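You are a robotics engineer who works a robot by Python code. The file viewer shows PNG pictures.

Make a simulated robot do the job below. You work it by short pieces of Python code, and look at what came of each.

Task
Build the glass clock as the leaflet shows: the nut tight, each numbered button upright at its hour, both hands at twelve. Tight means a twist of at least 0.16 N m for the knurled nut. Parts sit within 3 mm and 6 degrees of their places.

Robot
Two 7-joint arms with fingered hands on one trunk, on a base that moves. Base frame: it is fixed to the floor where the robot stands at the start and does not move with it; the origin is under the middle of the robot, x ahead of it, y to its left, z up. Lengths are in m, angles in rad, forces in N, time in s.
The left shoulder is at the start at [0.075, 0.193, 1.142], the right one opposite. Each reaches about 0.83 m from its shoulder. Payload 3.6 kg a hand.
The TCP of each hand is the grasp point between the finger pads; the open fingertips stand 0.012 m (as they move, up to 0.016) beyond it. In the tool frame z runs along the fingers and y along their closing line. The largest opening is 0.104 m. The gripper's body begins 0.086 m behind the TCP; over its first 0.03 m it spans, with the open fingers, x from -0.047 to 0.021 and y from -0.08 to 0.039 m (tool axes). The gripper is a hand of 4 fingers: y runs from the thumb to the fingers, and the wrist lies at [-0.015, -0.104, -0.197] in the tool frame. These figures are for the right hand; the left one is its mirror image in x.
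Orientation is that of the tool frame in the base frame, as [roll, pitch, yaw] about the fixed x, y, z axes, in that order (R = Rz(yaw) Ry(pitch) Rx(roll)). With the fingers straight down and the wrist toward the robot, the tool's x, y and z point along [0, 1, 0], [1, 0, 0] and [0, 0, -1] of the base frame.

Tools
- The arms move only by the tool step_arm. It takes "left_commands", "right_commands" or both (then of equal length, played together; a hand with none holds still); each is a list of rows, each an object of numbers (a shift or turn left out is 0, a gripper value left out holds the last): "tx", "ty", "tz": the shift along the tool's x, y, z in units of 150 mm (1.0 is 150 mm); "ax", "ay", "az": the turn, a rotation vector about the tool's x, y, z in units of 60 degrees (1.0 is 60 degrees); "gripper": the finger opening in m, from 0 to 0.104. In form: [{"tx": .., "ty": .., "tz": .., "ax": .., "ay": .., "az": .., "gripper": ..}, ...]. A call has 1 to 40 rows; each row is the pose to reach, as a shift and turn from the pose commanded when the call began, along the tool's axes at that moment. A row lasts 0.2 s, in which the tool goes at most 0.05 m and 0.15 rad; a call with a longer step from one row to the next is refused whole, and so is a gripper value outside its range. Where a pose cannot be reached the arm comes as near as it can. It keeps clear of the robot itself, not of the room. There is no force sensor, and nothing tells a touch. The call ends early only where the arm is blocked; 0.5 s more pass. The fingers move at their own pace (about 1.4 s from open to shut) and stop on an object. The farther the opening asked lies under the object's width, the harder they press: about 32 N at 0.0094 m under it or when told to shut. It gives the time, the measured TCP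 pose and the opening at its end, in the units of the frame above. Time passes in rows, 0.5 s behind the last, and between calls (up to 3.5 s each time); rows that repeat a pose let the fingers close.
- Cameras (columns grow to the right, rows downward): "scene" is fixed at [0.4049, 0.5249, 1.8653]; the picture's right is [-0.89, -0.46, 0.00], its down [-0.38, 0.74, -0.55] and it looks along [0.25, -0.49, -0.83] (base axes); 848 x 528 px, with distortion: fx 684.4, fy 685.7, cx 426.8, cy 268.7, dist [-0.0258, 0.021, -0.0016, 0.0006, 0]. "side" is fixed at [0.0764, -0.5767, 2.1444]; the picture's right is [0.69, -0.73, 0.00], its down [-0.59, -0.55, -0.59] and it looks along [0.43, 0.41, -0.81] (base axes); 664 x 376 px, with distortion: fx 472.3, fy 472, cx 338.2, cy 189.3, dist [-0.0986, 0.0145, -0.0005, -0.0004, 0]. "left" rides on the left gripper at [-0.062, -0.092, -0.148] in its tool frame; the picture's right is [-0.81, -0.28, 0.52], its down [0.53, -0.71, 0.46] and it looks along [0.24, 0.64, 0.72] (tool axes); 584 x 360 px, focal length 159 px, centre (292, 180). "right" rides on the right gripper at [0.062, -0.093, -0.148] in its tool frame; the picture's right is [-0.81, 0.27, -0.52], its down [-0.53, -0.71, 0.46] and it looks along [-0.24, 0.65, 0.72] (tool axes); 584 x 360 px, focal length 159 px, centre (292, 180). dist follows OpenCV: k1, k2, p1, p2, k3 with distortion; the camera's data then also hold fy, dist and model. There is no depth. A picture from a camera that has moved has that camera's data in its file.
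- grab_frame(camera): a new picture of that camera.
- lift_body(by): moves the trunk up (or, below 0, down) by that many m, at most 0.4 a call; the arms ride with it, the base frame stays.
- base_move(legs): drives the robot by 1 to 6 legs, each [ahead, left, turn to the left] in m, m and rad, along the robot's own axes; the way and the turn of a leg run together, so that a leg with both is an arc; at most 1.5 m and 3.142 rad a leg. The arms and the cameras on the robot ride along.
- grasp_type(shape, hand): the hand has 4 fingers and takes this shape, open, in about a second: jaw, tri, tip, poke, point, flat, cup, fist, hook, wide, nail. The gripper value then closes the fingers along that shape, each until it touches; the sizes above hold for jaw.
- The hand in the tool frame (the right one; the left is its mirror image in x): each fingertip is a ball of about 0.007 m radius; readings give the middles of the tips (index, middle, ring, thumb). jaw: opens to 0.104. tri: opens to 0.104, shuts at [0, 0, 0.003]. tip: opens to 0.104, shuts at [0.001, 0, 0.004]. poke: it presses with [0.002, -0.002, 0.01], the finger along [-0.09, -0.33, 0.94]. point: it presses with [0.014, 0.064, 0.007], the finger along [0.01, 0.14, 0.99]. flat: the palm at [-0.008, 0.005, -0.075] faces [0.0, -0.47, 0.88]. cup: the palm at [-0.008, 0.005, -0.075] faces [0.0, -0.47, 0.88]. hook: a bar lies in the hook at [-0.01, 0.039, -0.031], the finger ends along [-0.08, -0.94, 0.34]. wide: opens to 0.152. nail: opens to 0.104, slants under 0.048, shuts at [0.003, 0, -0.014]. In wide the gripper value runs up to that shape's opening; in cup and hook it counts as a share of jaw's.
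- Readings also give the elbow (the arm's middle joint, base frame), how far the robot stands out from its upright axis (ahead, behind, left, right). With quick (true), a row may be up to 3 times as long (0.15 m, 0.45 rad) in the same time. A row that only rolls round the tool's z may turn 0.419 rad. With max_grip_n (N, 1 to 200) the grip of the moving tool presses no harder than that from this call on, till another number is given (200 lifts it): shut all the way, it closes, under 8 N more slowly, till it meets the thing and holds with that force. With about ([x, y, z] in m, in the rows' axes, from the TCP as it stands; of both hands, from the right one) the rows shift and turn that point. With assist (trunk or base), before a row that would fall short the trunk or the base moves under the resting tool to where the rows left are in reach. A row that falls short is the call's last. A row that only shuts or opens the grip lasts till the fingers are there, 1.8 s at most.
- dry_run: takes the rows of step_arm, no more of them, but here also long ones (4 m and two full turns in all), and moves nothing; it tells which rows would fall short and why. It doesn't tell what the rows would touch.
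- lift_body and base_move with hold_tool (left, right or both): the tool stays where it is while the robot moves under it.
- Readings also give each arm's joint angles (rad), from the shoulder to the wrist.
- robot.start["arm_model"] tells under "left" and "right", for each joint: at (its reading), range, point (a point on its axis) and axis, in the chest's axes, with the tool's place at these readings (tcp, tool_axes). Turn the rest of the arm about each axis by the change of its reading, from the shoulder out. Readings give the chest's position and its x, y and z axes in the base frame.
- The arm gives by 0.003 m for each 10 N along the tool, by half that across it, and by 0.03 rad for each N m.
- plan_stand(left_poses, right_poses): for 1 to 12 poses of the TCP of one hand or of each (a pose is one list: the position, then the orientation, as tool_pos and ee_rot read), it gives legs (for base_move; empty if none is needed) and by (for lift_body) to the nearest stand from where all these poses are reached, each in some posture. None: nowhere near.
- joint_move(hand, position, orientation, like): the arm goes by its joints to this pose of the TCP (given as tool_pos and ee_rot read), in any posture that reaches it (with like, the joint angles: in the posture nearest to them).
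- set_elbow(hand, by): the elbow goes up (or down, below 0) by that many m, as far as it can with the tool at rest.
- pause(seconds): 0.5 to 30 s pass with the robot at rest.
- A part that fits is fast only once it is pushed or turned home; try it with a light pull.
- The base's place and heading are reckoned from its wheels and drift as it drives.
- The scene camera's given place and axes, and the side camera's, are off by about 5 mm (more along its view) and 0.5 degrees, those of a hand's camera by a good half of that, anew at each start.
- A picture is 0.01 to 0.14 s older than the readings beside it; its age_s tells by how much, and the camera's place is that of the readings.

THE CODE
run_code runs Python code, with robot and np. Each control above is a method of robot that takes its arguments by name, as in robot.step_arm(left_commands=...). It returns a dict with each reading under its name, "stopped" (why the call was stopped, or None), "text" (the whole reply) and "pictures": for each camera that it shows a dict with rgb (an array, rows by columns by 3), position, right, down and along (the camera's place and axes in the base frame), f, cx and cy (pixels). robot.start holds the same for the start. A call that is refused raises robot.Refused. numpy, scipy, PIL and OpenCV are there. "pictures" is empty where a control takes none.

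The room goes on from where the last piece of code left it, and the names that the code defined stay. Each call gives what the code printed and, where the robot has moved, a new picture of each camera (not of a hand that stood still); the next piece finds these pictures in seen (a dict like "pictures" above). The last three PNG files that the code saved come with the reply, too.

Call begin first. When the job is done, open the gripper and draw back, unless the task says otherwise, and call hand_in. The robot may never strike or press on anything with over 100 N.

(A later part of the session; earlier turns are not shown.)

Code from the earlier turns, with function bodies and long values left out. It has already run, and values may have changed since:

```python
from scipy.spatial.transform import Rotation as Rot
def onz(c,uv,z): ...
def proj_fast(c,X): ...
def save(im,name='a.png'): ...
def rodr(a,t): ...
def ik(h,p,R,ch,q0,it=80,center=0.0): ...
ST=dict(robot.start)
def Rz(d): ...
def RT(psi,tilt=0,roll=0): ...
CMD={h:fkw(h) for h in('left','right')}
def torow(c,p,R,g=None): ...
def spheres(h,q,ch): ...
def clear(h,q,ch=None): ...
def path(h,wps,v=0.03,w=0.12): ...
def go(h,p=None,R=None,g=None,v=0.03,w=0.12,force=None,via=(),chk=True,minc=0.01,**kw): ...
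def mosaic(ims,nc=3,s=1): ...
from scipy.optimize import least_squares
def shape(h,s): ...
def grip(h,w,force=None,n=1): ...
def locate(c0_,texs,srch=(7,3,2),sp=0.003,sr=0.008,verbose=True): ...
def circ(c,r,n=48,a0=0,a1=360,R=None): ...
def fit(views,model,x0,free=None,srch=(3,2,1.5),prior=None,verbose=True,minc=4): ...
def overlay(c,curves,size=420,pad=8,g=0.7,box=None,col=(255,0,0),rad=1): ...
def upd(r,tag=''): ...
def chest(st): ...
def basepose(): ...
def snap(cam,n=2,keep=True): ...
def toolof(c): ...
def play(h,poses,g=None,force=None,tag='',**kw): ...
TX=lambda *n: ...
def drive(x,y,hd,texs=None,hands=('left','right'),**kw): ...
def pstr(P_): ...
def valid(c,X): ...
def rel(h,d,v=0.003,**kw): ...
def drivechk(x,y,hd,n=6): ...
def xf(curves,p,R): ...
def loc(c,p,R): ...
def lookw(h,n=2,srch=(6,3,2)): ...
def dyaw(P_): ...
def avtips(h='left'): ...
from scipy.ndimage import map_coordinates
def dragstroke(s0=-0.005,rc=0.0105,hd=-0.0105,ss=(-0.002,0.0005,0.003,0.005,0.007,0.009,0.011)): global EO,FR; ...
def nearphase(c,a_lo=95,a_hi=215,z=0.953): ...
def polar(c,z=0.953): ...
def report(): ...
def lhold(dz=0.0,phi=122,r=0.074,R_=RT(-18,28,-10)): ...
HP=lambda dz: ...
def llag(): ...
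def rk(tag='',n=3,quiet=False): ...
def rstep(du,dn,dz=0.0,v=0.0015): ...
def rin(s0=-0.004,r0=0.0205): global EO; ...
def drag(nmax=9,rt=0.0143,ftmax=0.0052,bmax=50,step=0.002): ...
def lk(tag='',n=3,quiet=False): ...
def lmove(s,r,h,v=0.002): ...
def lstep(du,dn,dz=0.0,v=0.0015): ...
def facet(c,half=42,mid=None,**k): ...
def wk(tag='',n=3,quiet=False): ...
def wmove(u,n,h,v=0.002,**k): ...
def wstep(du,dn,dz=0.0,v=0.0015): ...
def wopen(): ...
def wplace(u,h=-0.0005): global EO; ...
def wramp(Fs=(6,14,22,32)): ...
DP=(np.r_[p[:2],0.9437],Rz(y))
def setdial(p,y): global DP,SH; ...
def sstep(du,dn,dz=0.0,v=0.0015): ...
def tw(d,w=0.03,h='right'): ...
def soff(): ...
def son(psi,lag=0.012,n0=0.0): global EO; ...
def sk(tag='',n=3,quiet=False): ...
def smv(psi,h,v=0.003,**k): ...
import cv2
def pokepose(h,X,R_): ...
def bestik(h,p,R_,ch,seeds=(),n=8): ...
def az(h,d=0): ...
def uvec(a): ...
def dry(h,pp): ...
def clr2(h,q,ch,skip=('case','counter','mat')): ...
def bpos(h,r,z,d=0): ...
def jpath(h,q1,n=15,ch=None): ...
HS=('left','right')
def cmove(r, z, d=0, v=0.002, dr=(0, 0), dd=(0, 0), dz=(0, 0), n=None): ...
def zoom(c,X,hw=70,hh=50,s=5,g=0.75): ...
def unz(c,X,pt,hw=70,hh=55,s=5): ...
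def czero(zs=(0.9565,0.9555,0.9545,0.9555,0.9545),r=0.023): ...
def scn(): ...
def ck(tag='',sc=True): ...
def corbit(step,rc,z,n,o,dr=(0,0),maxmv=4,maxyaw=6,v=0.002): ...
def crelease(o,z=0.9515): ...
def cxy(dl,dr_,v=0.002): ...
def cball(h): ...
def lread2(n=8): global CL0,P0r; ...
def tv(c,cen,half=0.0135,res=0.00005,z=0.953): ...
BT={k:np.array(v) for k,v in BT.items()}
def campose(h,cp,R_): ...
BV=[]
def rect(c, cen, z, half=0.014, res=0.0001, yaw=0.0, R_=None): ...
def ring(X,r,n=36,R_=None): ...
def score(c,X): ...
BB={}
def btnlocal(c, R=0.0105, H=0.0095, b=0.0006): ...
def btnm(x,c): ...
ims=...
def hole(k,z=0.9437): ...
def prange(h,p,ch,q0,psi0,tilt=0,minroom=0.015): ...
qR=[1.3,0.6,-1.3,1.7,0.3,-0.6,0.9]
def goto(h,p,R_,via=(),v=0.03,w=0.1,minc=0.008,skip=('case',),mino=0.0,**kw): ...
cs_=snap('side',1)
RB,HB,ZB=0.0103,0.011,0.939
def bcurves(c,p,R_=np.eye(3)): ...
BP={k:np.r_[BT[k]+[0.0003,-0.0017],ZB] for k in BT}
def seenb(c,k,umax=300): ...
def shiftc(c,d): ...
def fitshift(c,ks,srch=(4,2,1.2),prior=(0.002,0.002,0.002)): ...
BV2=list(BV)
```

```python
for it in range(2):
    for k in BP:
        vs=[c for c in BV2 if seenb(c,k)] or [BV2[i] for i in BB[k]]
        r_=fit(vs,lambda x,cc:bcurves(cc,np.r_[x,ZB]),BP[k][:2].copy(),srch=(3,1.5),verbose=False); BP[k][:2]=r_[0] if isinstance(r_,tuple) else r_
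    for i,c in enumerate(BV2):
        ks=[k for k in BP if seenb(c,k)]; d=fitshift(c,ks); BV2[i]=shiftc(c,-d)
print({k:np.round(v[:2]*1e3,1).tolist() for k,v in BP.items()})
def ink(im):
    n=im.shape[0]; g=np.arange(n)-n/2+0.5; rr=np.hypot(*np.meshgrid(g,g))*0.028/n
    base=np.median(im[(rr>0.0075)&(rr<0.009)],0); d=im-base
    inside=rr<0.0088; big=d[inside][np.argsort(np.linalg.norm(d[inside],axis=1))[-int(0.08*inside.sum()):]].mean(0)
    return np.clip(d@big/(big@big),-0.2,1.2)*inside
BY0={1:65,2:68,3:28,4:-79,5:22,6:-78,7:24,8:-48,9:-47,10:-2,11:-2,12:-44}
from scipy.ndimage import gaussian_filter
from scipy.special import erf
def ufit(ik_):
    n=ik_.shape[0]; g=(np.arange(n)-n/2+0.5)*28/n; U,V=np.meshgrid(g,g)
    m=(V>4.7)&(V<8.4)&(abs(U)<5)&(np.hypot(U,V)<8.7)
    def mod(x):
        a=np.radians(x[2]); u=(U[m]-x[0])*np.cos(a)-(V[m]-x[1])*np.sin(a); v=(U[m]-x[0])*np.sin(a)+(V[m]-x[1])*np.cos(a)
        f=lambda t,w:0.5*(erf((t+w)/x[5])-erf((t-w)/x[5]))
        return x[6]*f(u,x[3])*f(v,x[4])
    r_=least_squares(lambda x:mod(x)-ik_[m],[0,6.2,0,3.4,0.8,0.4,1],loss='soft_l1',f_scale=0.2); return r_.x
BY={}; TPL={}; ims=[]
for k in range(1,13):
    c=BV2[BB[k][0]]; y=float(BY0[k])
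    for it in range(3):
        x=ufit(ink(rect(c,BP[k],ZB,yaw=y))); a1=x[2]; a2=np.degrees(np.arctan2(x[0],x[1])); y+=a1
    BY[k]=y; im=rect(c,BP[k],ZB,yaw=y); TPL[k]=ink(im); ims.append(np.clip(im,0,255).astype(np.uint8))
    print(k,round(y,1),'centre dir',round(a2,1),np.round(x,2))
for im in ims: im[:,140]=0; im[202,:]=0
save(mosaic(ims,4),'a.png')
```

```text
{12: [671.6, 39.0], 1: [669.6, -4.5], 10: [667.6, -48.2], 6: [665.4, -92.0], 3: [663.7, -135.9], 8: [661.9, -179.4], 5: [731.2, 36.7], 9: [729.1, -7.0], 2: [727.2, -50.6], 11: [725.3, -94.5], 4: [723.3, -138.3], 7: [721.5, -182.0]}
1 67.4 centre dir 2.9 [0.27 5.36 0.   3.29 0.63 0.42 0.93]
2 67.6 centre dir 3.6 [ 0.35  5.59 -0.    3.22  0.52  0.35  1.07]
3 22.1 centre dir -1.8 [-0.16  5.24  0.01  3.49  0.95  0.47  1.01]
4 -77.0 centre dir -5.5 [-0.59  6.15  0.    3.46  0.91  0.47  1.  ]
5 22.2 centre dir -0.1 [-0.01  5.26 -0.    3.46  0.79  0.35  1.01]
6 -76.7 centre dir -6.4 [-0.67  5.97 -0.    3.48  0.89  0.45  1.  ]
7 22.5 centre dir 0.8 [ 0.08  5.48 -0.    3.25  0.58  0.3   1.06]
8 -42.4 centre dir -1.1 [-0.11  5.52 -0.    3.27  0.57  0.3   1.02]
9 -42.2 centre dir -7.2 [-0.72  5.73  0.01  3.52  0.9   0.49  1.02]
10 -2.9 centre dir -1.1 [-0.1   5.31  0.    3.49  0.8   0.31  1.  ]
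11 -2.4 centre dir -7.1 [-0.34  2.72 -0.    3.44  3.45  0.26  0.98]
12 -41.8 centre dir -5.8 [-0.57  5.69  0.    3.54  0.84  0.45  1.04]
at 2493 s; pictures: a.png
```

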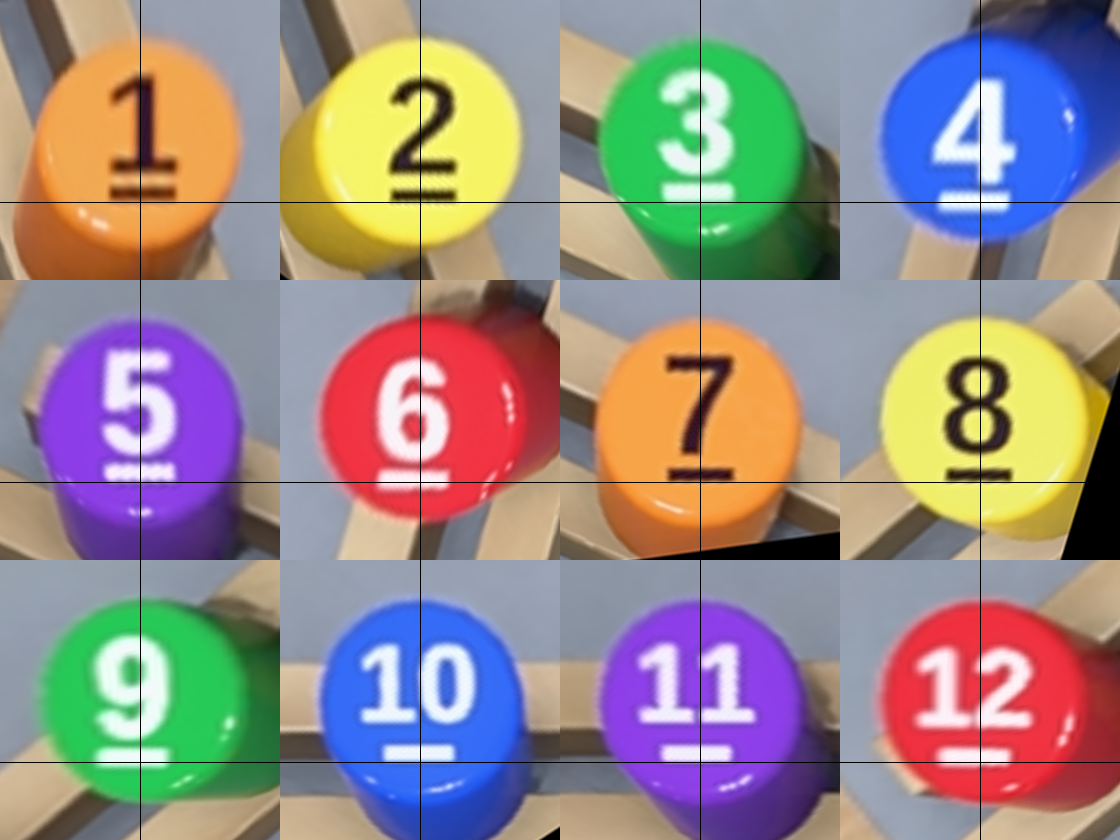

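```python
ZT=0.9395
for k in range(1,13):
    c=BV2[BB[k][0]]; ik_=ink(rect(c,BP[k],ZT,yaw=BY[k])); x=ufit(ik_) if k!=11 else [-0.1,5.65]
    M_=np.float32([[1,0,-x[0]*10],[0,1,(5.7-x[1])*10]]); TPL[k]=cv2.warpAffine(np.float32(ik_),M_,(280,280))
STN=np.array([0.675,0.245,0.997]); PSS=55
Ro=RT(-15,55); OBSL=campose('left',STN+[-0.078,0.048,0.052],Ro); print(OBSL[0])
LPARK=(OBSL[0]+[-0.10,0.10,0.10],RT(-15,55))
ch=chest(ST)
for P__ in (OBSL,LPARK):
    q,e,m=ik('left',*P__,ch,np.array(ST['left_joint angles']),it=100,center=0.05); print(np.round(q,2),e,m,clr2('left',q,ch,skip=()))
shape('right','tri'); 
for w in (0.0206,0.030): grip('right',w,n=3); print(w,np.round(avtips('right')*1e3,1).tolist(),ST['right_grip_width'])
```

```text
[0.7811 0.3079 1.0395]
[ 1.27  1.03 -1.68  2.11 -0.86 -0.99  2.01] 4.687382598254184e-07 0.4063706358228445 (0.046, 'case/cam')
[ 1.46  1.67 -1.77  2.51 -0.92 -0.75  2.15] 0.00372703458159853 1.9790699079536012e-07 (0.035, 'oven/fing')
0.0206 [[8.2, 16.3, 2.7], [-8.6, 17.3, 3.8], [-25.1, -6.6, -55.3], [0.2, -15.5, 1.7]] 0.021
0.03 [[8.1, 21.7, 4.7], [-9.0, 22.0, 3.1], [-25.1, -6.6, -55.3], [0.2, -23.5, 3.2]] 0.032
at 2497 s; pictures: scene, right, side
```

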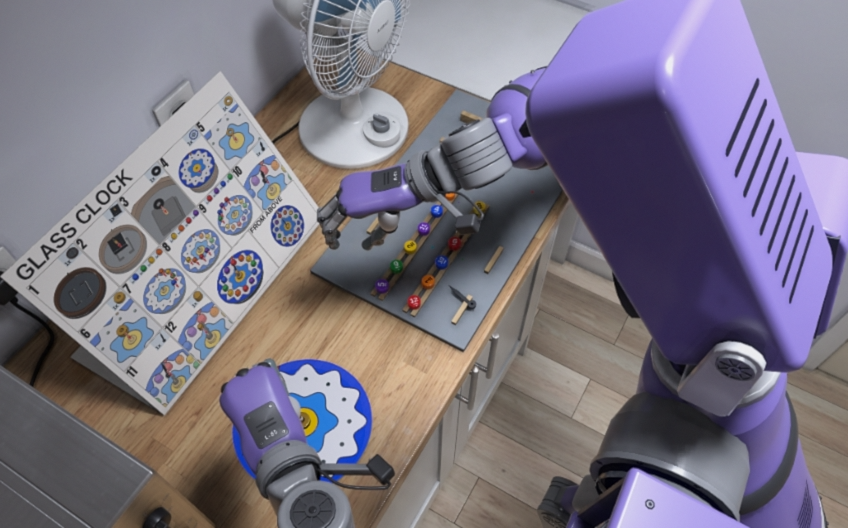

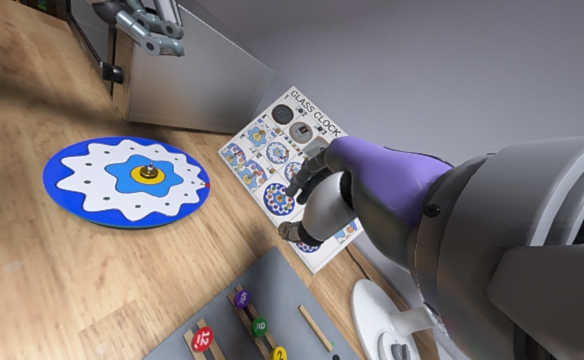

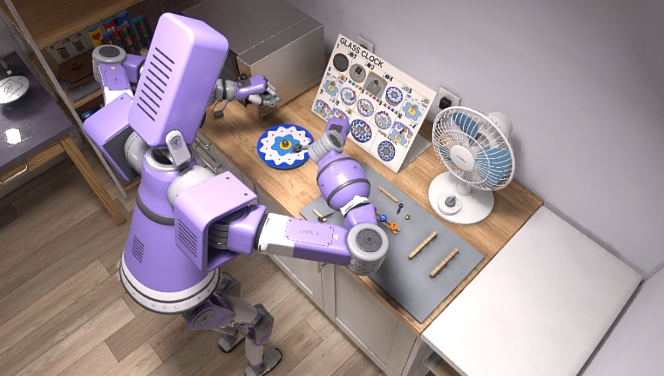

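```python
def simpath(h,wps,q=None,skip=('case',)):
    ch=chest(ST); q=np.array(ST[h+'_joint angles']) if q is None else q; out=[]
    pp=path(h,wps,0.03,0.1); worst=(9,''); em=0; mm=9
    for P__ in pp:
        q,e,m=ik(h,*P__,ch,q,it=30,center=0.05); em=max(em,e); mm=min(mm,m); worst=min(worst,clr2(h,q,ch,skip))
    return round(em,4),round(mm,2),worst,np.round(q,2)
W1=(np.array([0.715,0.335,1.10]),RT(-32,50)); W2=(np.array([0.635,0.40,1.11]),RT(-55,45)); LPARK=(np.array([0.57,0.56,1.10]),RT(-55,45))
print(simpath('left',[W1,OBSL,W1,W2,LPARK])); print(simpath('left',[W1,W2,LPARK,W2,W1,OBSL]))
ch=chest(ST); qP=simpath('left',[W1,W2,LPARK])[3]; SL=spheres('left',qP,ch)
PLAN={1:-10,2:-55,3:60,4:55,5:15,6:10,7:-15,8:75,9:55,10:35,11:10,12:-20}
for k,ps in PLAN.items():
    q,e,m=ik('right',hole(k,0.96),RT(30,0),ch,np.array(qR),it=100,center=0.05)
    for p_ in np.linspace(30,ps,10): q,e,m=ik('right',hole(k,0.96),RT(p_,0),ch,q,it=40,center=0.05)
    SR=spheres('right',q,ch); d=np.linalg.norm(SR[0][:,None]-SL[0][None],axis=2)-SR[1][:,None]-SL[1][None]
    print(k,ps,round(ps+BY[k]-dyaw(DP)),round(e,4),round(m,2),np.round(q,2),clr2('right',q,ch),round(d.min(),3))
```

```text
(np.float64(0.0464), np.float64(0.0), (0.042, 'oven/palm'), array([-0.75,  2.52, -0.98,  1.91, -1.87, -2.01,  3.  ]))
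(np.float64(0.0464), np.float64(0.0), (0.042, 'oven/palm'), array([-1.15,  2.43,  0.52,  2.11, -0.72, -1.42,  2.45]))
1 -10 88 0.0 0.38 [ 1.44  0.18 -1.52  1.66  0.54 -1.63  1.61] (0.119, 'leaflet/fing') 0.21
2 -55 43 0.0 0.14 [ 1.67 -0.05 -1.78  1.45  1.04 -1.87  2.47] (0.1, 'oven/cam') 0.173
3 60 113 0.0 0.63 [ 1.4   0.49 -1.47  1.89  0.95 -0.98  0.39] (0.171, 'oven/fing') 0.296
4 55 9 0.0 0.56 [ 1.39  0.42 -1.49  1.95  0.8  -1.08  0.62] (0.155, 'oven/fing') 0.269
5 15 68 0.0 0.44 [ 1.42  0.15 -1.61  1.92  0.52 -1.57  1.49] (0.149, 'oven/fing') 0.167
6 10 -36 0.0 0.41 [ 1.44  0.02 -1.61  1.77  0.53 -1.6   1.55] (0.118, 'oven/fing') 0.126
7 -15 38 0.0 0.19 [ 1.49 -0.21 -1.64  1.44  0.63 -1.75  1.88] (0.072, 'oven/cam') 0.079
8 75 63 0.0 0.47 [ 1.45  0.07 -1.44  1.35  1.22 -0.94 -0.07] (0.039, 'oven/fing') 0.216
9 55 43 0.0 0.47 [ 1.44  0.07 -1.44  1.35  0.96 -0.97  0.36] (0.058, 'oven/fing') 0.205
10 35 63 0.0 0.48 [ 1.43  0.08 -1.43  1.39  0.73 -1.1   0.76] (0.092, 'leaflet/fing') 0.199
11 10 38 0.0 0.48 [ 1.43  0.08 -1.45  1.44  0.57 -1.35  1.21] (0.085, 'leaflet/fing') 0.195
12 -20 -31 0.0 0.35 [ 1.47  0.02 -1.52  1.42  0.57 -1.66  1.71] (0.092, 'oven/cam') 0.199
at 2497 s; pictures: none, as the robot has not moved
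```

```python
W1=(np.array([0.745,0.36,1.05]),RT(-27,50)); W2=(np.array([0.68,0.435,1.05]),RT(-33,48)); LPARK=(np.array([0.63,0.59,1.05]),RT(-33,48))
print(simpath('left',[OBSL])); q_=simpath('left',[OBSL])[3]
print(simpath('left',[OBSL,W1,W2,LPARK])); print(simpath('left',[OBSL,W1,W2,LPARK,W2,W1,OBSL]))
qP=simpath('left',[OBSL,W1,W2,LPARK])[3]; SL=spheres('left',qP,ch)
for k in (2,6,7,12):
    ps=PLAN[k]; q,e,m=ik('right',hole(k,0.96),RT(30,0),ch,np.array(qR),it=100,center=0.05)
    for p_ in np.linspace(30,ps,10): q,e,m=ik('right',hole(k,0.96),RT(p_,0),ch,q,it=40,center=0.05)
    SR=spheres('right',q,ch); d=np.linalg.norm(SR[0][:,None]-SL[0][None],axis=2)-SR[1][:,None]-SL[1][None]; print(k,round(d.min(),3))
q,e,m=ik('right',STN,RT(PSS,0),ch,np.array(qR),it=100,center=0.05); SR=spheres('right',q,ch); SL=spheres('left',q_,ch)
d=np.linalg.norm(SR[0][:,None]-SL[0][None],axis=2)-SR[1][:,None]-SL[1][None]; i,j=np.unravel_index(d.argmin(),d.shape); print('station',d.min(),SR[2][i],SL[2][j])
```

```text
(np.float64(0.0), np.float64(0.18), (0.074, 'oven/palm'), array([ 1.32,  1.03, -1.75,  2.11, -0.86, -1.01,  2.03]))
(np.float64(0.0828), np.float64(0.0), (-0.008, 'oven/fing'), array([-0.94,  2.49, -0.65,  1.87, -1.44, -1.97,  3.  ]))
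(np.float64(0.0828), np.float64(0.0), (-0.008, 'oven/fing'), array([-1.15,  2.43,  0.52,  2.11, -0.72, -1.42,  2.45]))
2 0.155
6 0.127
7 0.051
12 0.15
station 0.00792917701524827 fing palm
at 2497 s; pictures: none, as the robot has not moved
```

```python
Ro=RT(-15,55); OBSL=campose('left',STN+[-0.074,0.058,0.052],Ro); PSS=48
W1=(np.array([0.735,0.385,1.035]),Ro); W2=(np.array([0.685,0.455,1.02]),Ro); LPARK=(np.array([0.665,0.62,1.02]),Ro)
for wp in ([OBSL],[OBSL,W1],[OBSL,W1,W2],[OBSL,W1,W2,LPARK],[OBSL,W1,W2,LPARK,W2,W1,OBSL]): print(simpath('left',wp,skip=()))
SL=spheres('left',simpath('left',[OBSL])[3],ch)
q,e,m=ik('right',STN,RT(PSS,0),ch,np.array(qR),it=100,center=0.05); SR=spheres('right',q,ch)
d=np.linalg.norm(SR[0][:,None]-SL[0][None],axis=2)-SR[1][:,None]-SL[1][None]; i,j=np.unravel_index(d.argmin(),d.shape); print('station',d.min(),SR[2][i],SL[2][j])
```

```text
(np.float64(0.0), np.float64(0.18), (0.046, 'case/cam'), array([ 1.32,  1.05, -1.74,  2.09, -0.87, -0.98,  2.06]))
(np.float64(0.0), np.float64(0.18), (0.026, 'oven/fing'), array([ 1.17,  1.31, -1.68,  2.18, -1.09, -0.91,  2.23]))
(np.float64(0.0), np.float64(0.18), (-0.009, 'oven/fing'), array([ 1.01,  1.52, -1.67,  2.16, -1.41, -0.93,  2.54]))
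(np.float64(0.0391), np.float64(0.0), (-0.01, 'oven/fing'), array([-0.19,  1.71, -0.63,  1.85, -1.62, -1.13,  3.  ]))
(np.float64(0.0391), np.float64(0.0), (-0.01, 'oven/fing'), array([ 0.49,  0.87, -0.71,  2.09, -0.77, -0.58,  1.55]))
station 0.020995028709404825 fing palm
at 2497 s; pictures: none, as the robot has not moved
```

```python
def roll7(R_,deg): return R_@rodr(np.array([0,0.602,0.798]),np.radians(deg))
for rl in (-35,35):
  W1=(np.array([0.72,0.375,1.025]),Ro); W2=(np.array([0.655,0.44,1.015]),roll7(Ro,rl*0.3)); LPARK=(np.array([0.62,0.60,1.03]),roll7(Ro,rl))
  print(rl)
  for wp in ([OBSL,W1],[OBSL,W1,W2],[OBSL,W1,W2,LPARK],[OBSL,W1,W2,LPARK,W2,W1,OBSL]): print(simpath('left',wp,skip=()))
```

```text
-35
(np.float64(0.0), np.float64(0.18), (0.042, 'oven/fing'), array([ 1.13,  1.29, -1.7 ,  2.21, -1.12, -0.97,  2.2 ]))
(np.float64(0.0), np.float64(0.18), (0.017, 'oven/fing'), array([ 0.92,  1.53, -1.68,  2.21, -1.45, -1.01,  2.69]))
(np.float64(0.0515), np.float64(0.0), (0.017, 'oven/fing'), array([ 2.68,  2.5 , -2.46,  1.8 , -0.52,  0.63,  1.99]))
(np.float64(0.1948), np.float64(0.0), (-0.01, 'oven/fing'), array([ 2.97,  2.57, -2.57,  2.4 , -1.81,  0.69,  2.74]))
35
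(np.float64(0.0), np.float64(0.18), (0.042, 'oven/fing'), array([ 1.13,  1.29, -1.7 ,  2.21, -1.12, -0.97,  2.2 ]))
(np.float64(0.0), np.float64(0.18), (0.031, 'oven/fing'), array([ 0.94,  1.53, -1.69,  2.26, -1.41, -1.02,  2.26]))
(np.float64(0.0), np.float64(0.18), (0.029, 'oven/fing'), array([ 0.78,  1.8 , -1.62,  1.99, -1.78, -1.11,  2.45]))
(np.float64(0.0), np.float64(0.18), (0.029, 'oven/fing'), array([ 0.95,  1.04, -1.3 ,  2.09, -0.87, -0.83,  1.9 ]))
at 2497 s; pictures: none, as the robot has not moved
```

```python
def lpark(): goto('left',*LPARK,via=[W1,W2],skip=())
def lobs(): goto('left',*OBSL,via=[W2,W1],skip=())
goto('left',*OBSL,skip=()); print(ST['left_joint angles'])
lpark(); print(ST['left_joint angles'],ST['left_elbow'])
ONMAT=set(range(1,13)); GB=np.array([-0.0003,0.0014,0.0015])   # button top centre in the tool frame
def lookm(n=3,skipk=()):
    c=locate(snap('right',n),TX('leaf','counter'),verbose=False)
    ks=[k for k in ONMAT if k not in skipk and seenb(c,k) and np.linalg.norm(BP[k]-c['position'])<0.27]
    d=fitshift(c,ks,prior=(0.001,0.001,0.0007)) if ks else np.zeros(3)
    c=shiftc(c,-d); c['ks']=ks; c['d']=d; return c
def hoverb(k,psi,dz=0.03):
    R_=RT(psi,0); p=BP[k]-R_@GB
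    goto('right',p+[0,0,dz],R_,via=[(p+[0,0,0.09],R_)])
    return p,R_
grip('right',0.028)
p_,R__=hoverb(1,88)
c=lookm(); print(c['ks'],np.round(c['d']*1e3,1),np.round((toolof(c)[0]-CMD['right'][0])*1e3,1))
save(overlay(c,sum([bcurves(c,BP[k]) for k in ONMAT],[]),size=900,pad=10),'a.png')
```

```text
[1.468, 1.028, -1.916, 2.089, -0.864, -1.047, 2.117]
[1.302, 1.843, -2.026, 2.004, -1.881, -0.969, 2.494] [0.2259, 0.6675, 1.2975]
[1, 2, 6, 10, 11, 12] [-0.5  0.5  0.1] [-1.7 -0.1  0.2]
at 2505 s; pictures: scene, right, left, side, a.png
```

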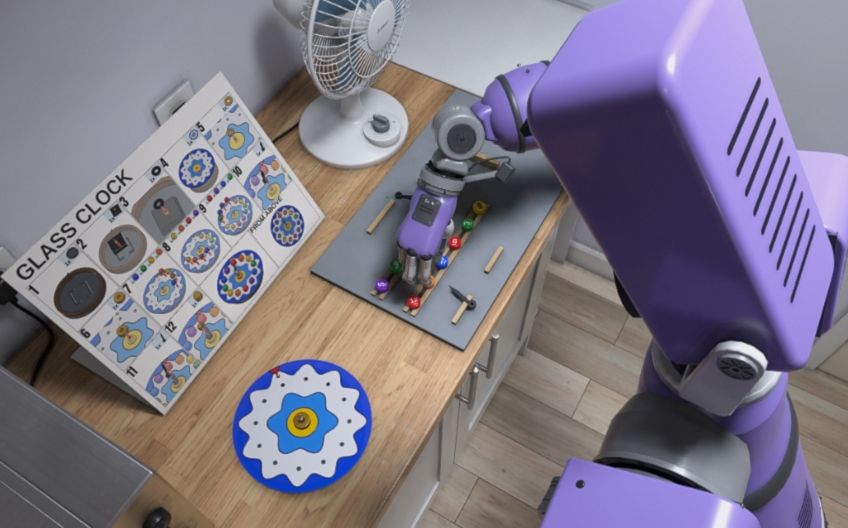

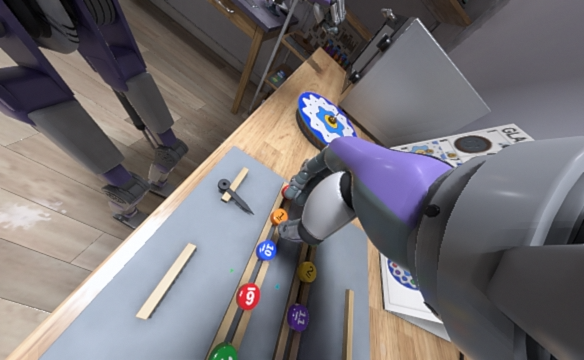

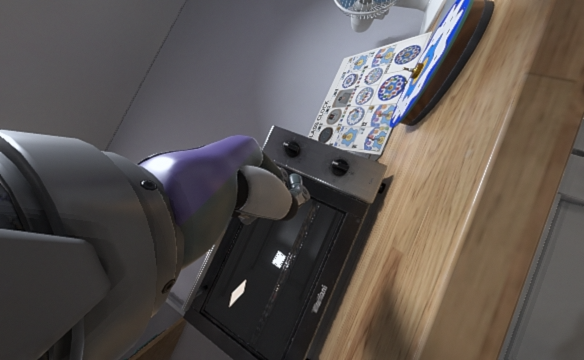

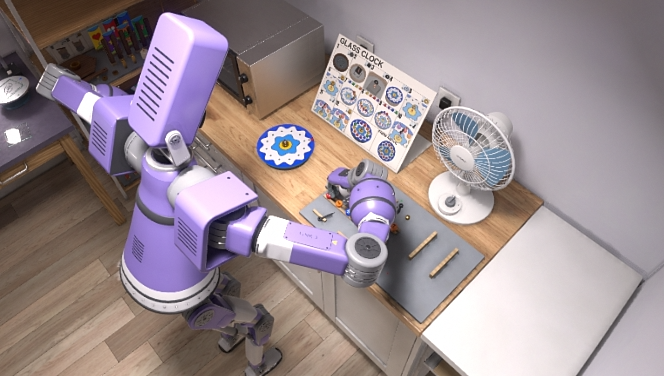

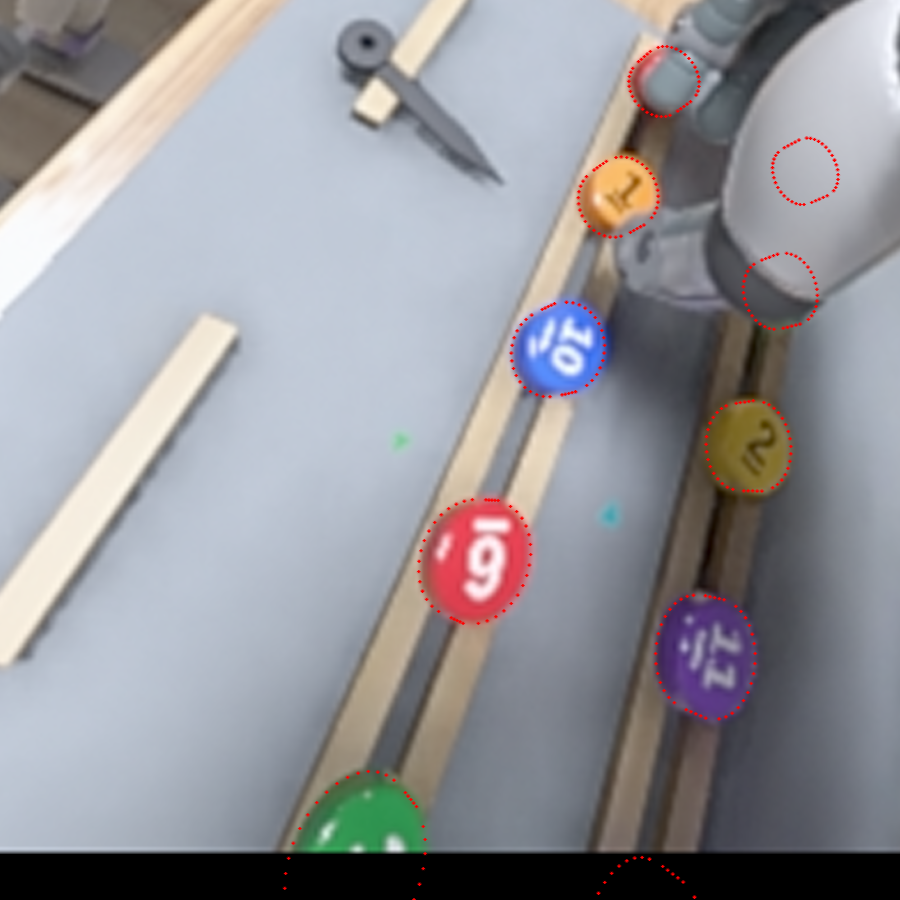

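```python
def downb(k,p,R_,steps=(0.010,0.0025,0.0),verbose=True):
    for dz in steps:
        c=lookm(skipk=(k,) if dz<0.009 else ()); e=toolof(c)[0]-CMD['right'][0]
        if verbose: print(' ks',c['ks'],'d',np.round(c['d']*1e3,1),'e',np.round(e*1e3,1))
        go('right',p+[0,0,dz]-e,R_,v=0.006 if dz>0.005 else 0.003,chk=False)
    c=lookm(skipk=(k,)); print(' at',np.round((toolof(c)[0]-p)*1e3,1)); return c
c0=downb(1,p_,R__)
t0=avtips('right').copy()
grip('right',0.0,force=5,n=4); print(ST['right_grip_width'],np.round(avtips('right')*1e3,1).tolist())
c1=lookm(skipk=(1,)); print(' at',np.round((toolof(c1)[0]-p_)*1e3,1))
save(np.hstack([zoom(c0,BP[1],35,30,9),zoom(c1,BP[1],35,30,9)]),'a.png')
```

```text
ks [1, 2, 6, 10, 11, 12] d [-0.4  0.5  0.1] e [-1.7 -0.1  0.3]
 ks [2, 6, 10, 11, 12] d [-0.1  0.   0.3] e [-2.6 -0.5  0.5]
 ks [2, 6, 10, 11, 12] d [0.1 0.3 0. ] e [-3.  -0.6  0.7]
 at [-0.2  0.2 -0.1]
0.0128 [[9.4, 12.8, 4.3], [-9.3, 14.3, 3.9], [-25.2, -7.0, -61.8], [0.3, -17.0, 3.1]]
 at [-0.2  0.8 -0.1]
at 2509 s; pictures: scene, right, side, a.png
```

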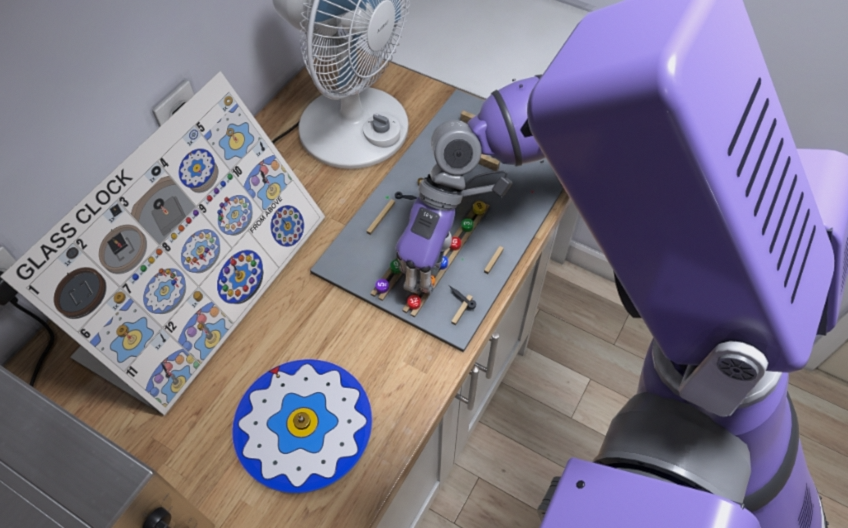

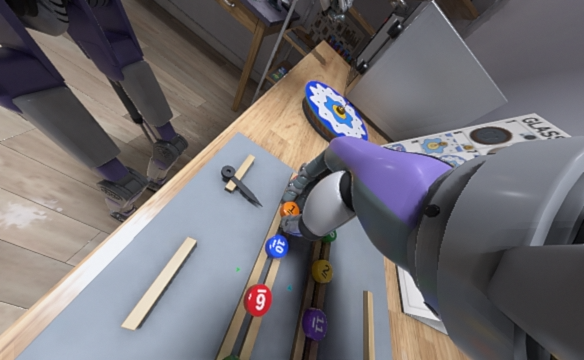

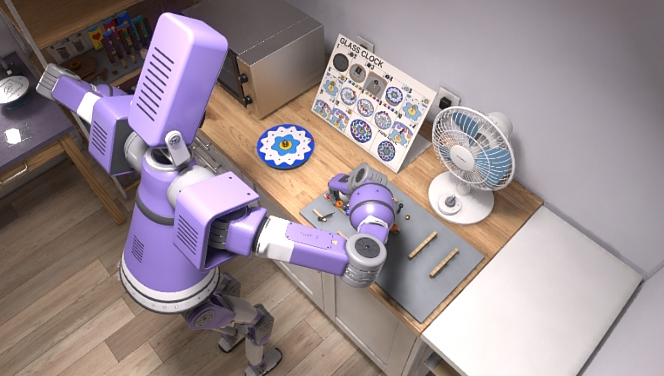

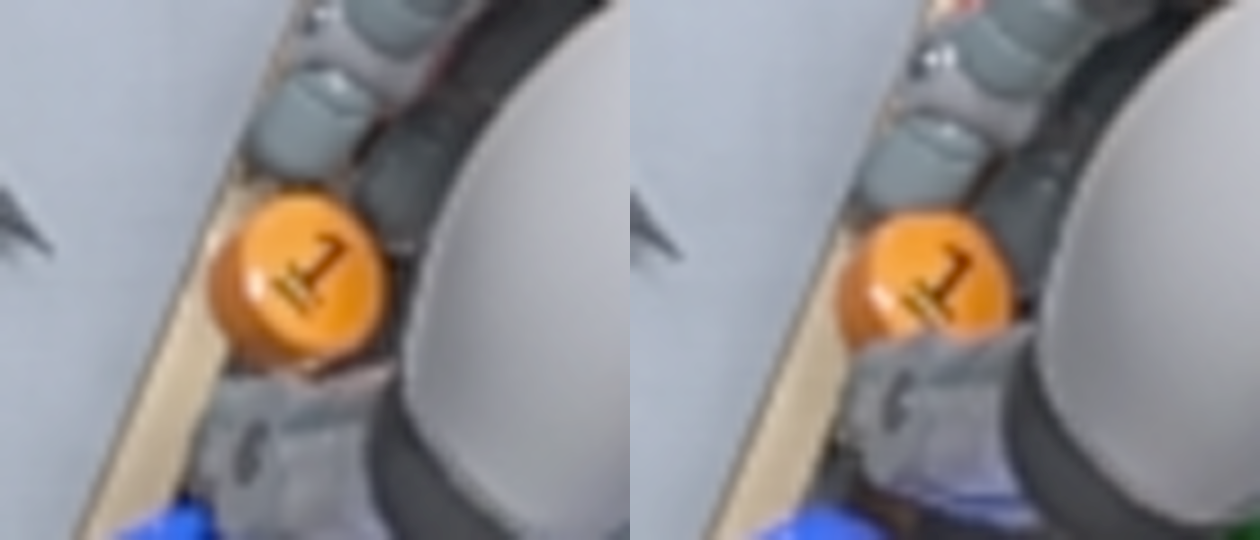

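```python
rel('right',[0,0,0.012],0.004); c2=lookm(skipk=(1,)); print(ST['right_grip_width'])
upd(robot.pause(seconds=5)); c3=lookm(skipk=(1,)); print(ST['right_grip_width'],np.round(avtips('right')*1e3,1).tolist())
def tz(c,pt=(0,0,0.003),hw=28,hh=25,s=9):
    T_=toolof(c); return zoom(c,T_[0]+T_[1]@np.array(pt),hw,hh,s)
save(np.hstack([tz(c1),tz(c2),tz(c3)]),'a.png')
```

```text
0.0128
0.0127 [[9.4, 12.8, 4.3], [-9.2, 12.6, 4.2], [-24.7, -5.4, -64.2], [0.3, -17.0, 3.1]]
at 2515 s; pictures: scene, right, side, a.png
```

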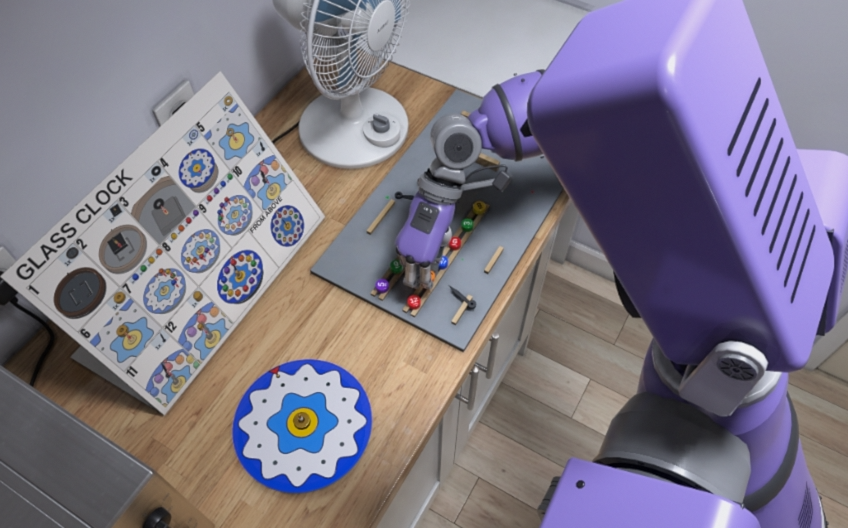

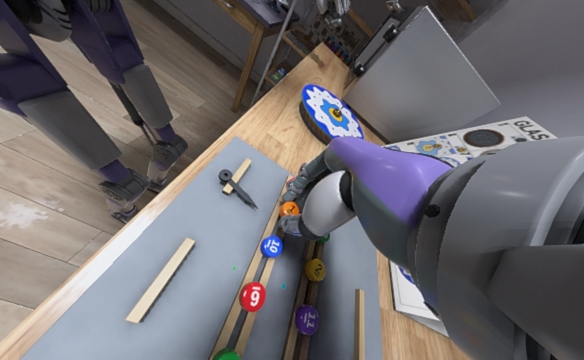

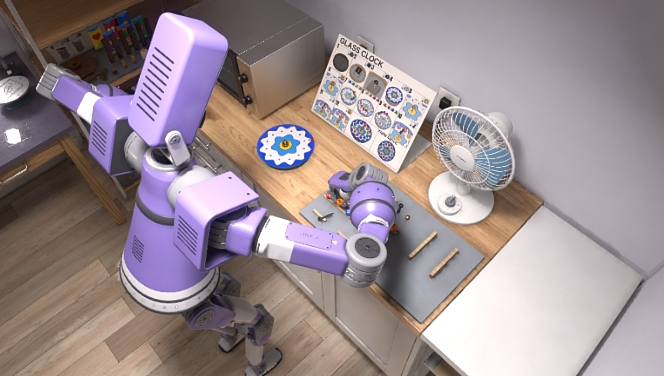

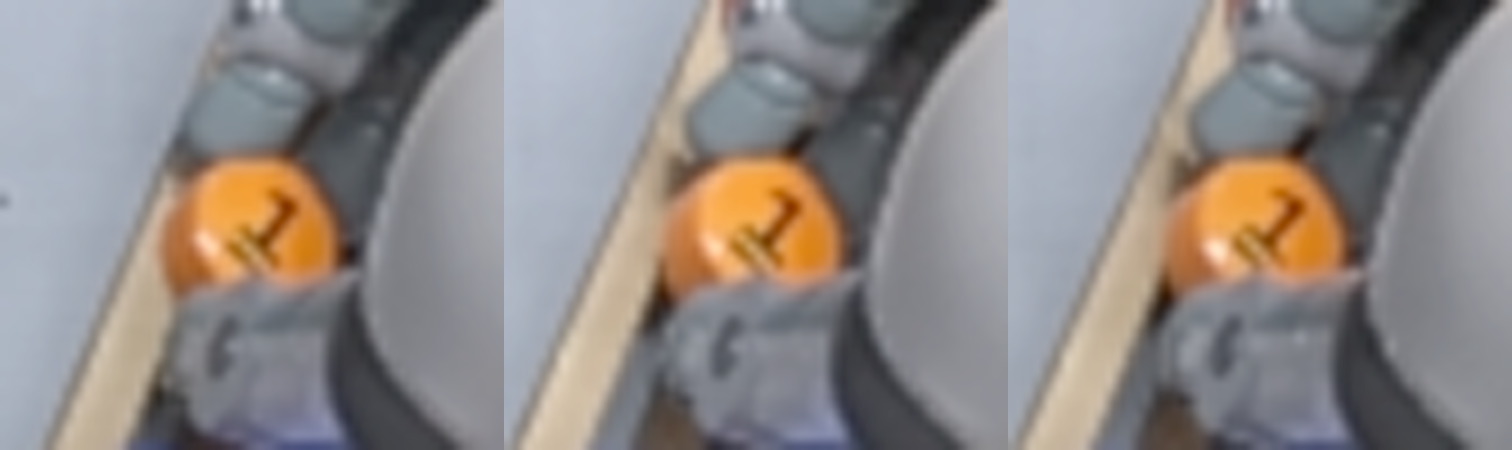

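```python
ONMAT.discard(1)
def tostation():
    p=CMD['right'][0]
    goto('right',STN,RT(PSS,0),via=[(np.r_[p[:2],0.985],CMD['right'][1]),(np.array([0.672,0.15,0.992]),RT(PSS,0))],v=0.025,w=0.09)
    lobs()
tostation()
cl,cr_=lookw('left',8),lookw('right',6); T_=toolof(cr_)
Pb=(T_[0]+T_[1]@np.array([-0.0003,-0.001,0.0015]),np.eye(3))
save(np.hstack([overlay(cl,bcurves(cl,*Pb),size=700,pad=30),overlay(cr_,bcurves(cr_,*Pb),size=700,pad=20)]),'a.png')
```

```text
at 2522 s; pictures: scene, right, left, side, a.png
```

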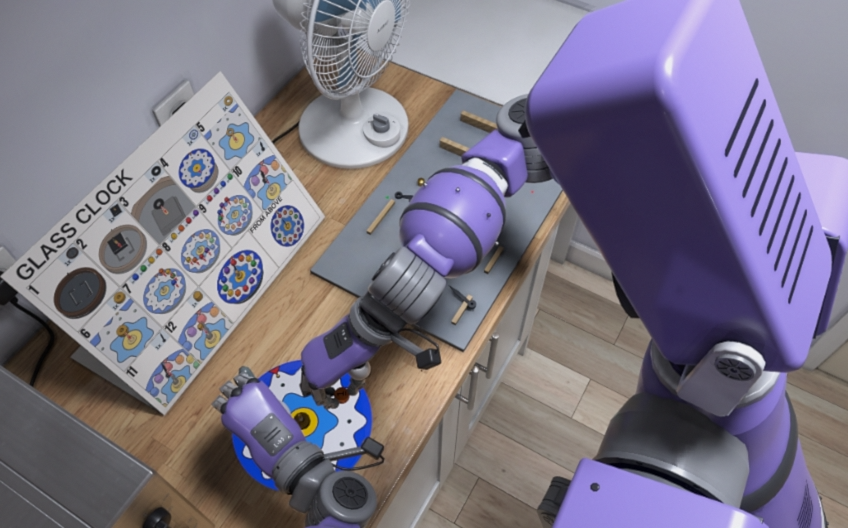

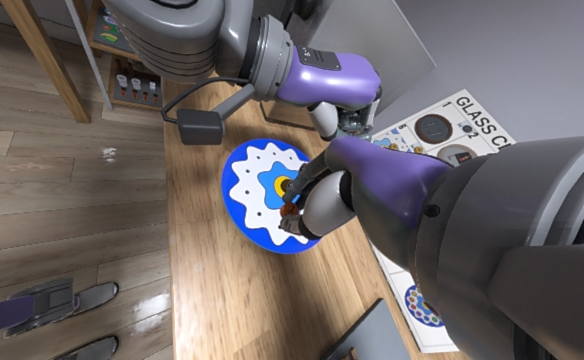

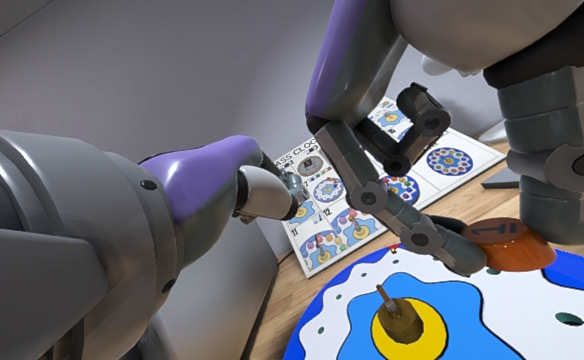

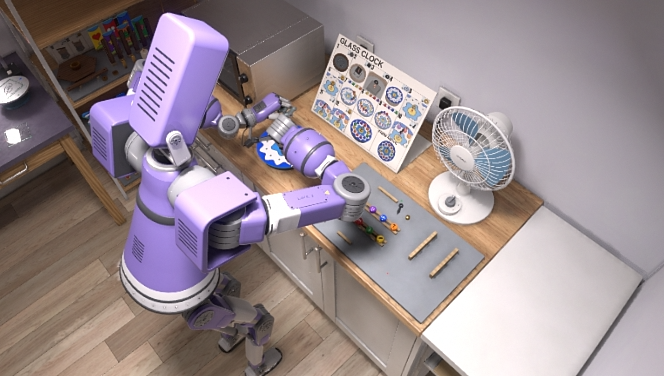

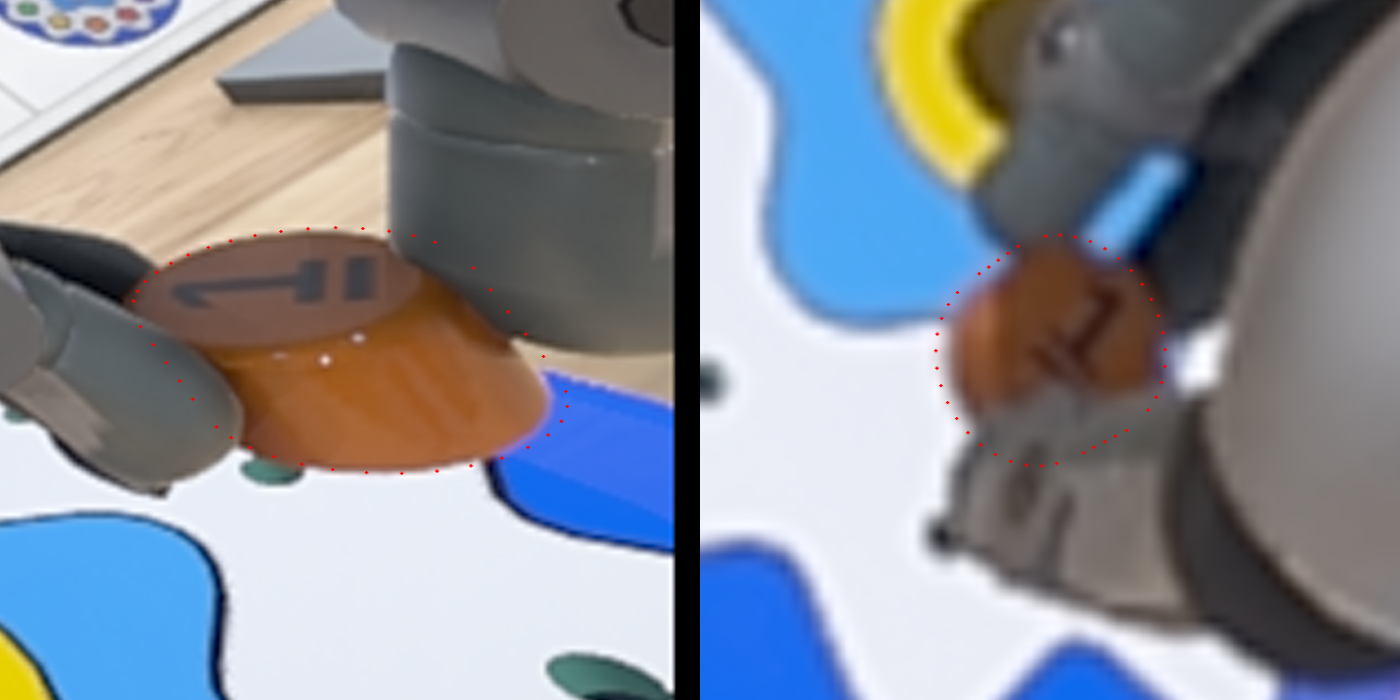

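```python
def heldcurves(c,p,R_):
    # R_: button frame with x along the hand's heading; origin top centre
    cl_=loc(c,p,R_); q=cl_['position']; a0=np.degrees(np.arctan2(q[1],q[0])); b=0.0006
    top=np.array([0,0,-b*0.5]); bot=np.array([0,0,-HB+b*0.5]); r=RB-b*0.3
    if c['name']=='left':
        cv=[circ(top,r,22,-135,5),circ(bot,r,20,55,160)]
    else:
        cv=[circ(top,r,5,-100,-72),circ(bot,r,6,72,112)]
    return xf(cv,p,R_)
def dyawfit(c,k,p,R_,y0,mask=None,span=12,show=None):
    # yaw of the number about R_'s z, relative to R_'s x
    best=None
    g=(np.arange(280)-139.5)*0.1; U,V=np.meshgrid(g,g); m=np.hypot(U,V)<8.3
    y=y0; d=np.zeros(2)
    for it in range(3):
        Ry_=R_@Rz(y); pc=p+Ry_@np.array([-d[1],-d[0],0])*1e-3
        im=rect(c,pc,pc[2],R_=Ry_); ik_=ink2(im,TPL[k]); 
        A=gaussian_filter(ik_,4 if it else 7); T_=gaussian_filter(TPL[k],4 if it else 7)
        mm=m if mask is None else m&mask(pc,Ry_,U,V)
        sub=mm&(np.add.outer(np.arange(280)%3,np.arange(280)%3)==0)
        def f(x):
            a=np.radians(x[2]); u=(U[sub]-x[0])*np.cos(a)-(V[sub]-x[1])*np.sin(a); v=(U[sub]-x[0])*np.sin(a)+(V[sub]-x[1])*np.cos(a)
            return x[3]*map_coordinates(T_,[v*10+139.5,u*10+139.5],order=1)+x[4]-A[sub]
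        rs=[least_squares(f,[0,0,a,1,0],loss='soft_l1',f_scale=0.15,diff_step=None,x_scale=[1,1,5,1,1],jac='2-point') for a in ((-span,0,span) if it==0 else (0,))]
        r_=min(rs,key=lambda r:r.cost); x=r_.x; y+=x[2]; d=d+x[:2]
    if show is not None:
        o_=np.clip(im*(150/np.median(im[m].max(1))),0,255).astype(np.uint8); e_=cv2.Canny((TPL[k]>0.5).astype(np.uint8)*255,50,150)>0; o_[e_]=(0,255,255); show.append(o_)
    return y,d,float(np.sqrt(np.mean(r_.fun**2))/abs(x[3]))
def ink2(im,T_):
    g=(np.arange(280)-139.5)*0.1; rr=np.hypot(*np.meshgrid(g,g))
    base=np.median(im[(rr>6.5)&(rr<8.3)],0); d=im-base; inside=rr<6.5
    big=np.median(d[inside][np.argsort(np.linalg.norm(d[inside],axis=1))[-int(0.16*inside.sum()):]],0)
    return np.clip(d@big/(big@big),-0.3,1.3)
def measheld(k,yg,cl=None,cr_=None,G0=(-0.0003,-0.0005,0.0015)):
    cl=cl or lookw('left',8); cr_=cr_ or lookw('right',6); T_=toolof(cr_)
    R0=np.c_[T_[1][:,1],T_[1][:,0],-T_[1][:,2]]; p0=T_[0]+T_[1]@np.array(G0)
    def pose(x): return p0+R0@x[:3],R0@Rot.from_rotvec([x[3],x[4],0]).as_matrix()
    r_=fit([cl,cr_],lambda x,c:heldcurves(c,*pose(x)),np.zeros(5),srch=(7,3,1.5),prior=np.array([0.002,0.001,0.001,0.015,0.06]),verbose=False)
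    x=np.array(r_[0] if isinstance(r_,tuple) else r_); p,R_=pose(x); ims=[]
    y,d,res=dyawfit(cl,k,p+R_[:,2]*0.0004,R_,yg,show=ims)
    Rb=R_@Rz(y); Gp=T_[1].T@(p-T_[0]); GR=T_[1].T@Rb
    print('held',k,'in tool',np.round(Gp*1e3,1),'tilt',np.round(np.degrees(x[3:]),1),'yaw',round(y,1),'expected',round(yg,1),'digit off',np.round(d,2),'res',round(res,3))
    img=np.hstack([overlay(cl,heldcurves(cl,p,R_),size=420,pad=25),overlay(cr_,heldcurves(cr_,p,R_),size=420,pad=14),cv2.resize(ims[0],(420,420))])
    return (Gp,GR),img
GH,img=measheld(1,BY[1]-88,cl,cr_); save(img,'a.png')
```

```text
held 1 in tool [-1.4 -0.2  2.3] tilt [-0.8  0.7] yaw -14.1 expected -20.6 digit off [ 0.13 -0.01] res 0.16
at 2522 s; pictures: a.png
```

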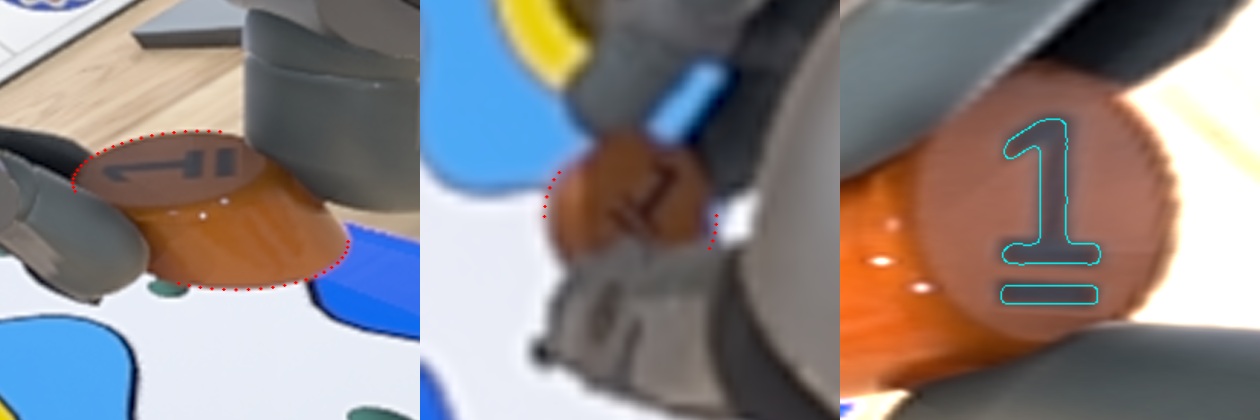

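```python
def holec(k,x=None,z=0.9437):
    x=HX if x is None else x
    return np.r_[DP[0][:2],z]+Rz(dyaw(DP))@np.array([x[0],x[1],0])+x[3]*uvec(dyaw(DP)+np.degrees(x[2])-30*k)
HX=np.array([0,0,0,0.066,0.00285])
def vis(c,X):
    uv=np.ravel(proj_fast(c,np.array([X]))); return 3<uv[0]<580 and 3<uv[1]<356 and bool(np.all(valid(c,np.array([X]))))
def holecheck(c,ks):
    ims=[]
    for k in ks:
        im=np.clip(rect(c,holec(k),0.9437,half=0.006,res=0.00005,yaw=dyaw(DP)),0,255).astype(np.uint8)
        g=im.astype(float).mean(2); w=np.clip((np.median(g)-g)/(np.median(g)-np.percentile(g,5)),0,1); w[w<0.3]=0
        yy,xx=np.mgrid[:240,:240]; w[np.hypot(yy-119.5,xx-119.5)>90]=0; w=np.minimum(w/0.6,1)
        print(k,'fwd/left mm',np.round([-( (w*yy).sum()/w.sum()-119.5)*0.05,-((w*xx).sum()/w.sum()-119.5)*0.05],2),'dia',round(2*np.sqrt(w.sum()/np.pi)*0.05,2))
        cv2.circle(im,(120,120),57,(255,0,0),1); ims.append(im)
    return ims
print(pstr(DP)); 
ims=holecheck(cl,[k for k in (10,11,12,2,3,4,5) if vis(cl,holec(k))]); print('right'); ims+=holecheck(cr_,[k for k in (4,5,6,7,8,9,2) if vis(cr_,holec(k))])
save(mosaic(ims,6),'a.png')
```

```text
[0.7146 0.2906 0.9437] yaw -30.65 tilt [ 0. -0.]
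10 fwd/left mm [0.48 0.08] dia 6.19
11 fwd/left mm [0.35 0.01] dia 6.15
12 fwd/left mm [0.29 0.04] dia 6.06
2 fwd/left mm [ 0.85 -0.64] dia 6.77
3 fwd/left mm [-0.31 -0.3 ] dia 6.96
right
4 fwd/left mm [-0.3  0.4] dia 5.88
5 fwd/left mm [-0.21  0.55] dia 6.05
6 fwd/left mm [0.11 0.46] dia 6.04
7 fwd/left mm [0.16 0.35] dia 6.1
8 fwd/left mm [0.17 0.03] dia 6.39
9 fwd/left mm [ 0.13 -0.24] dia 6.58
2 fwd/left mm [0.11 0.09] dia 4.47
at 2522 s; pictures: a.png
```

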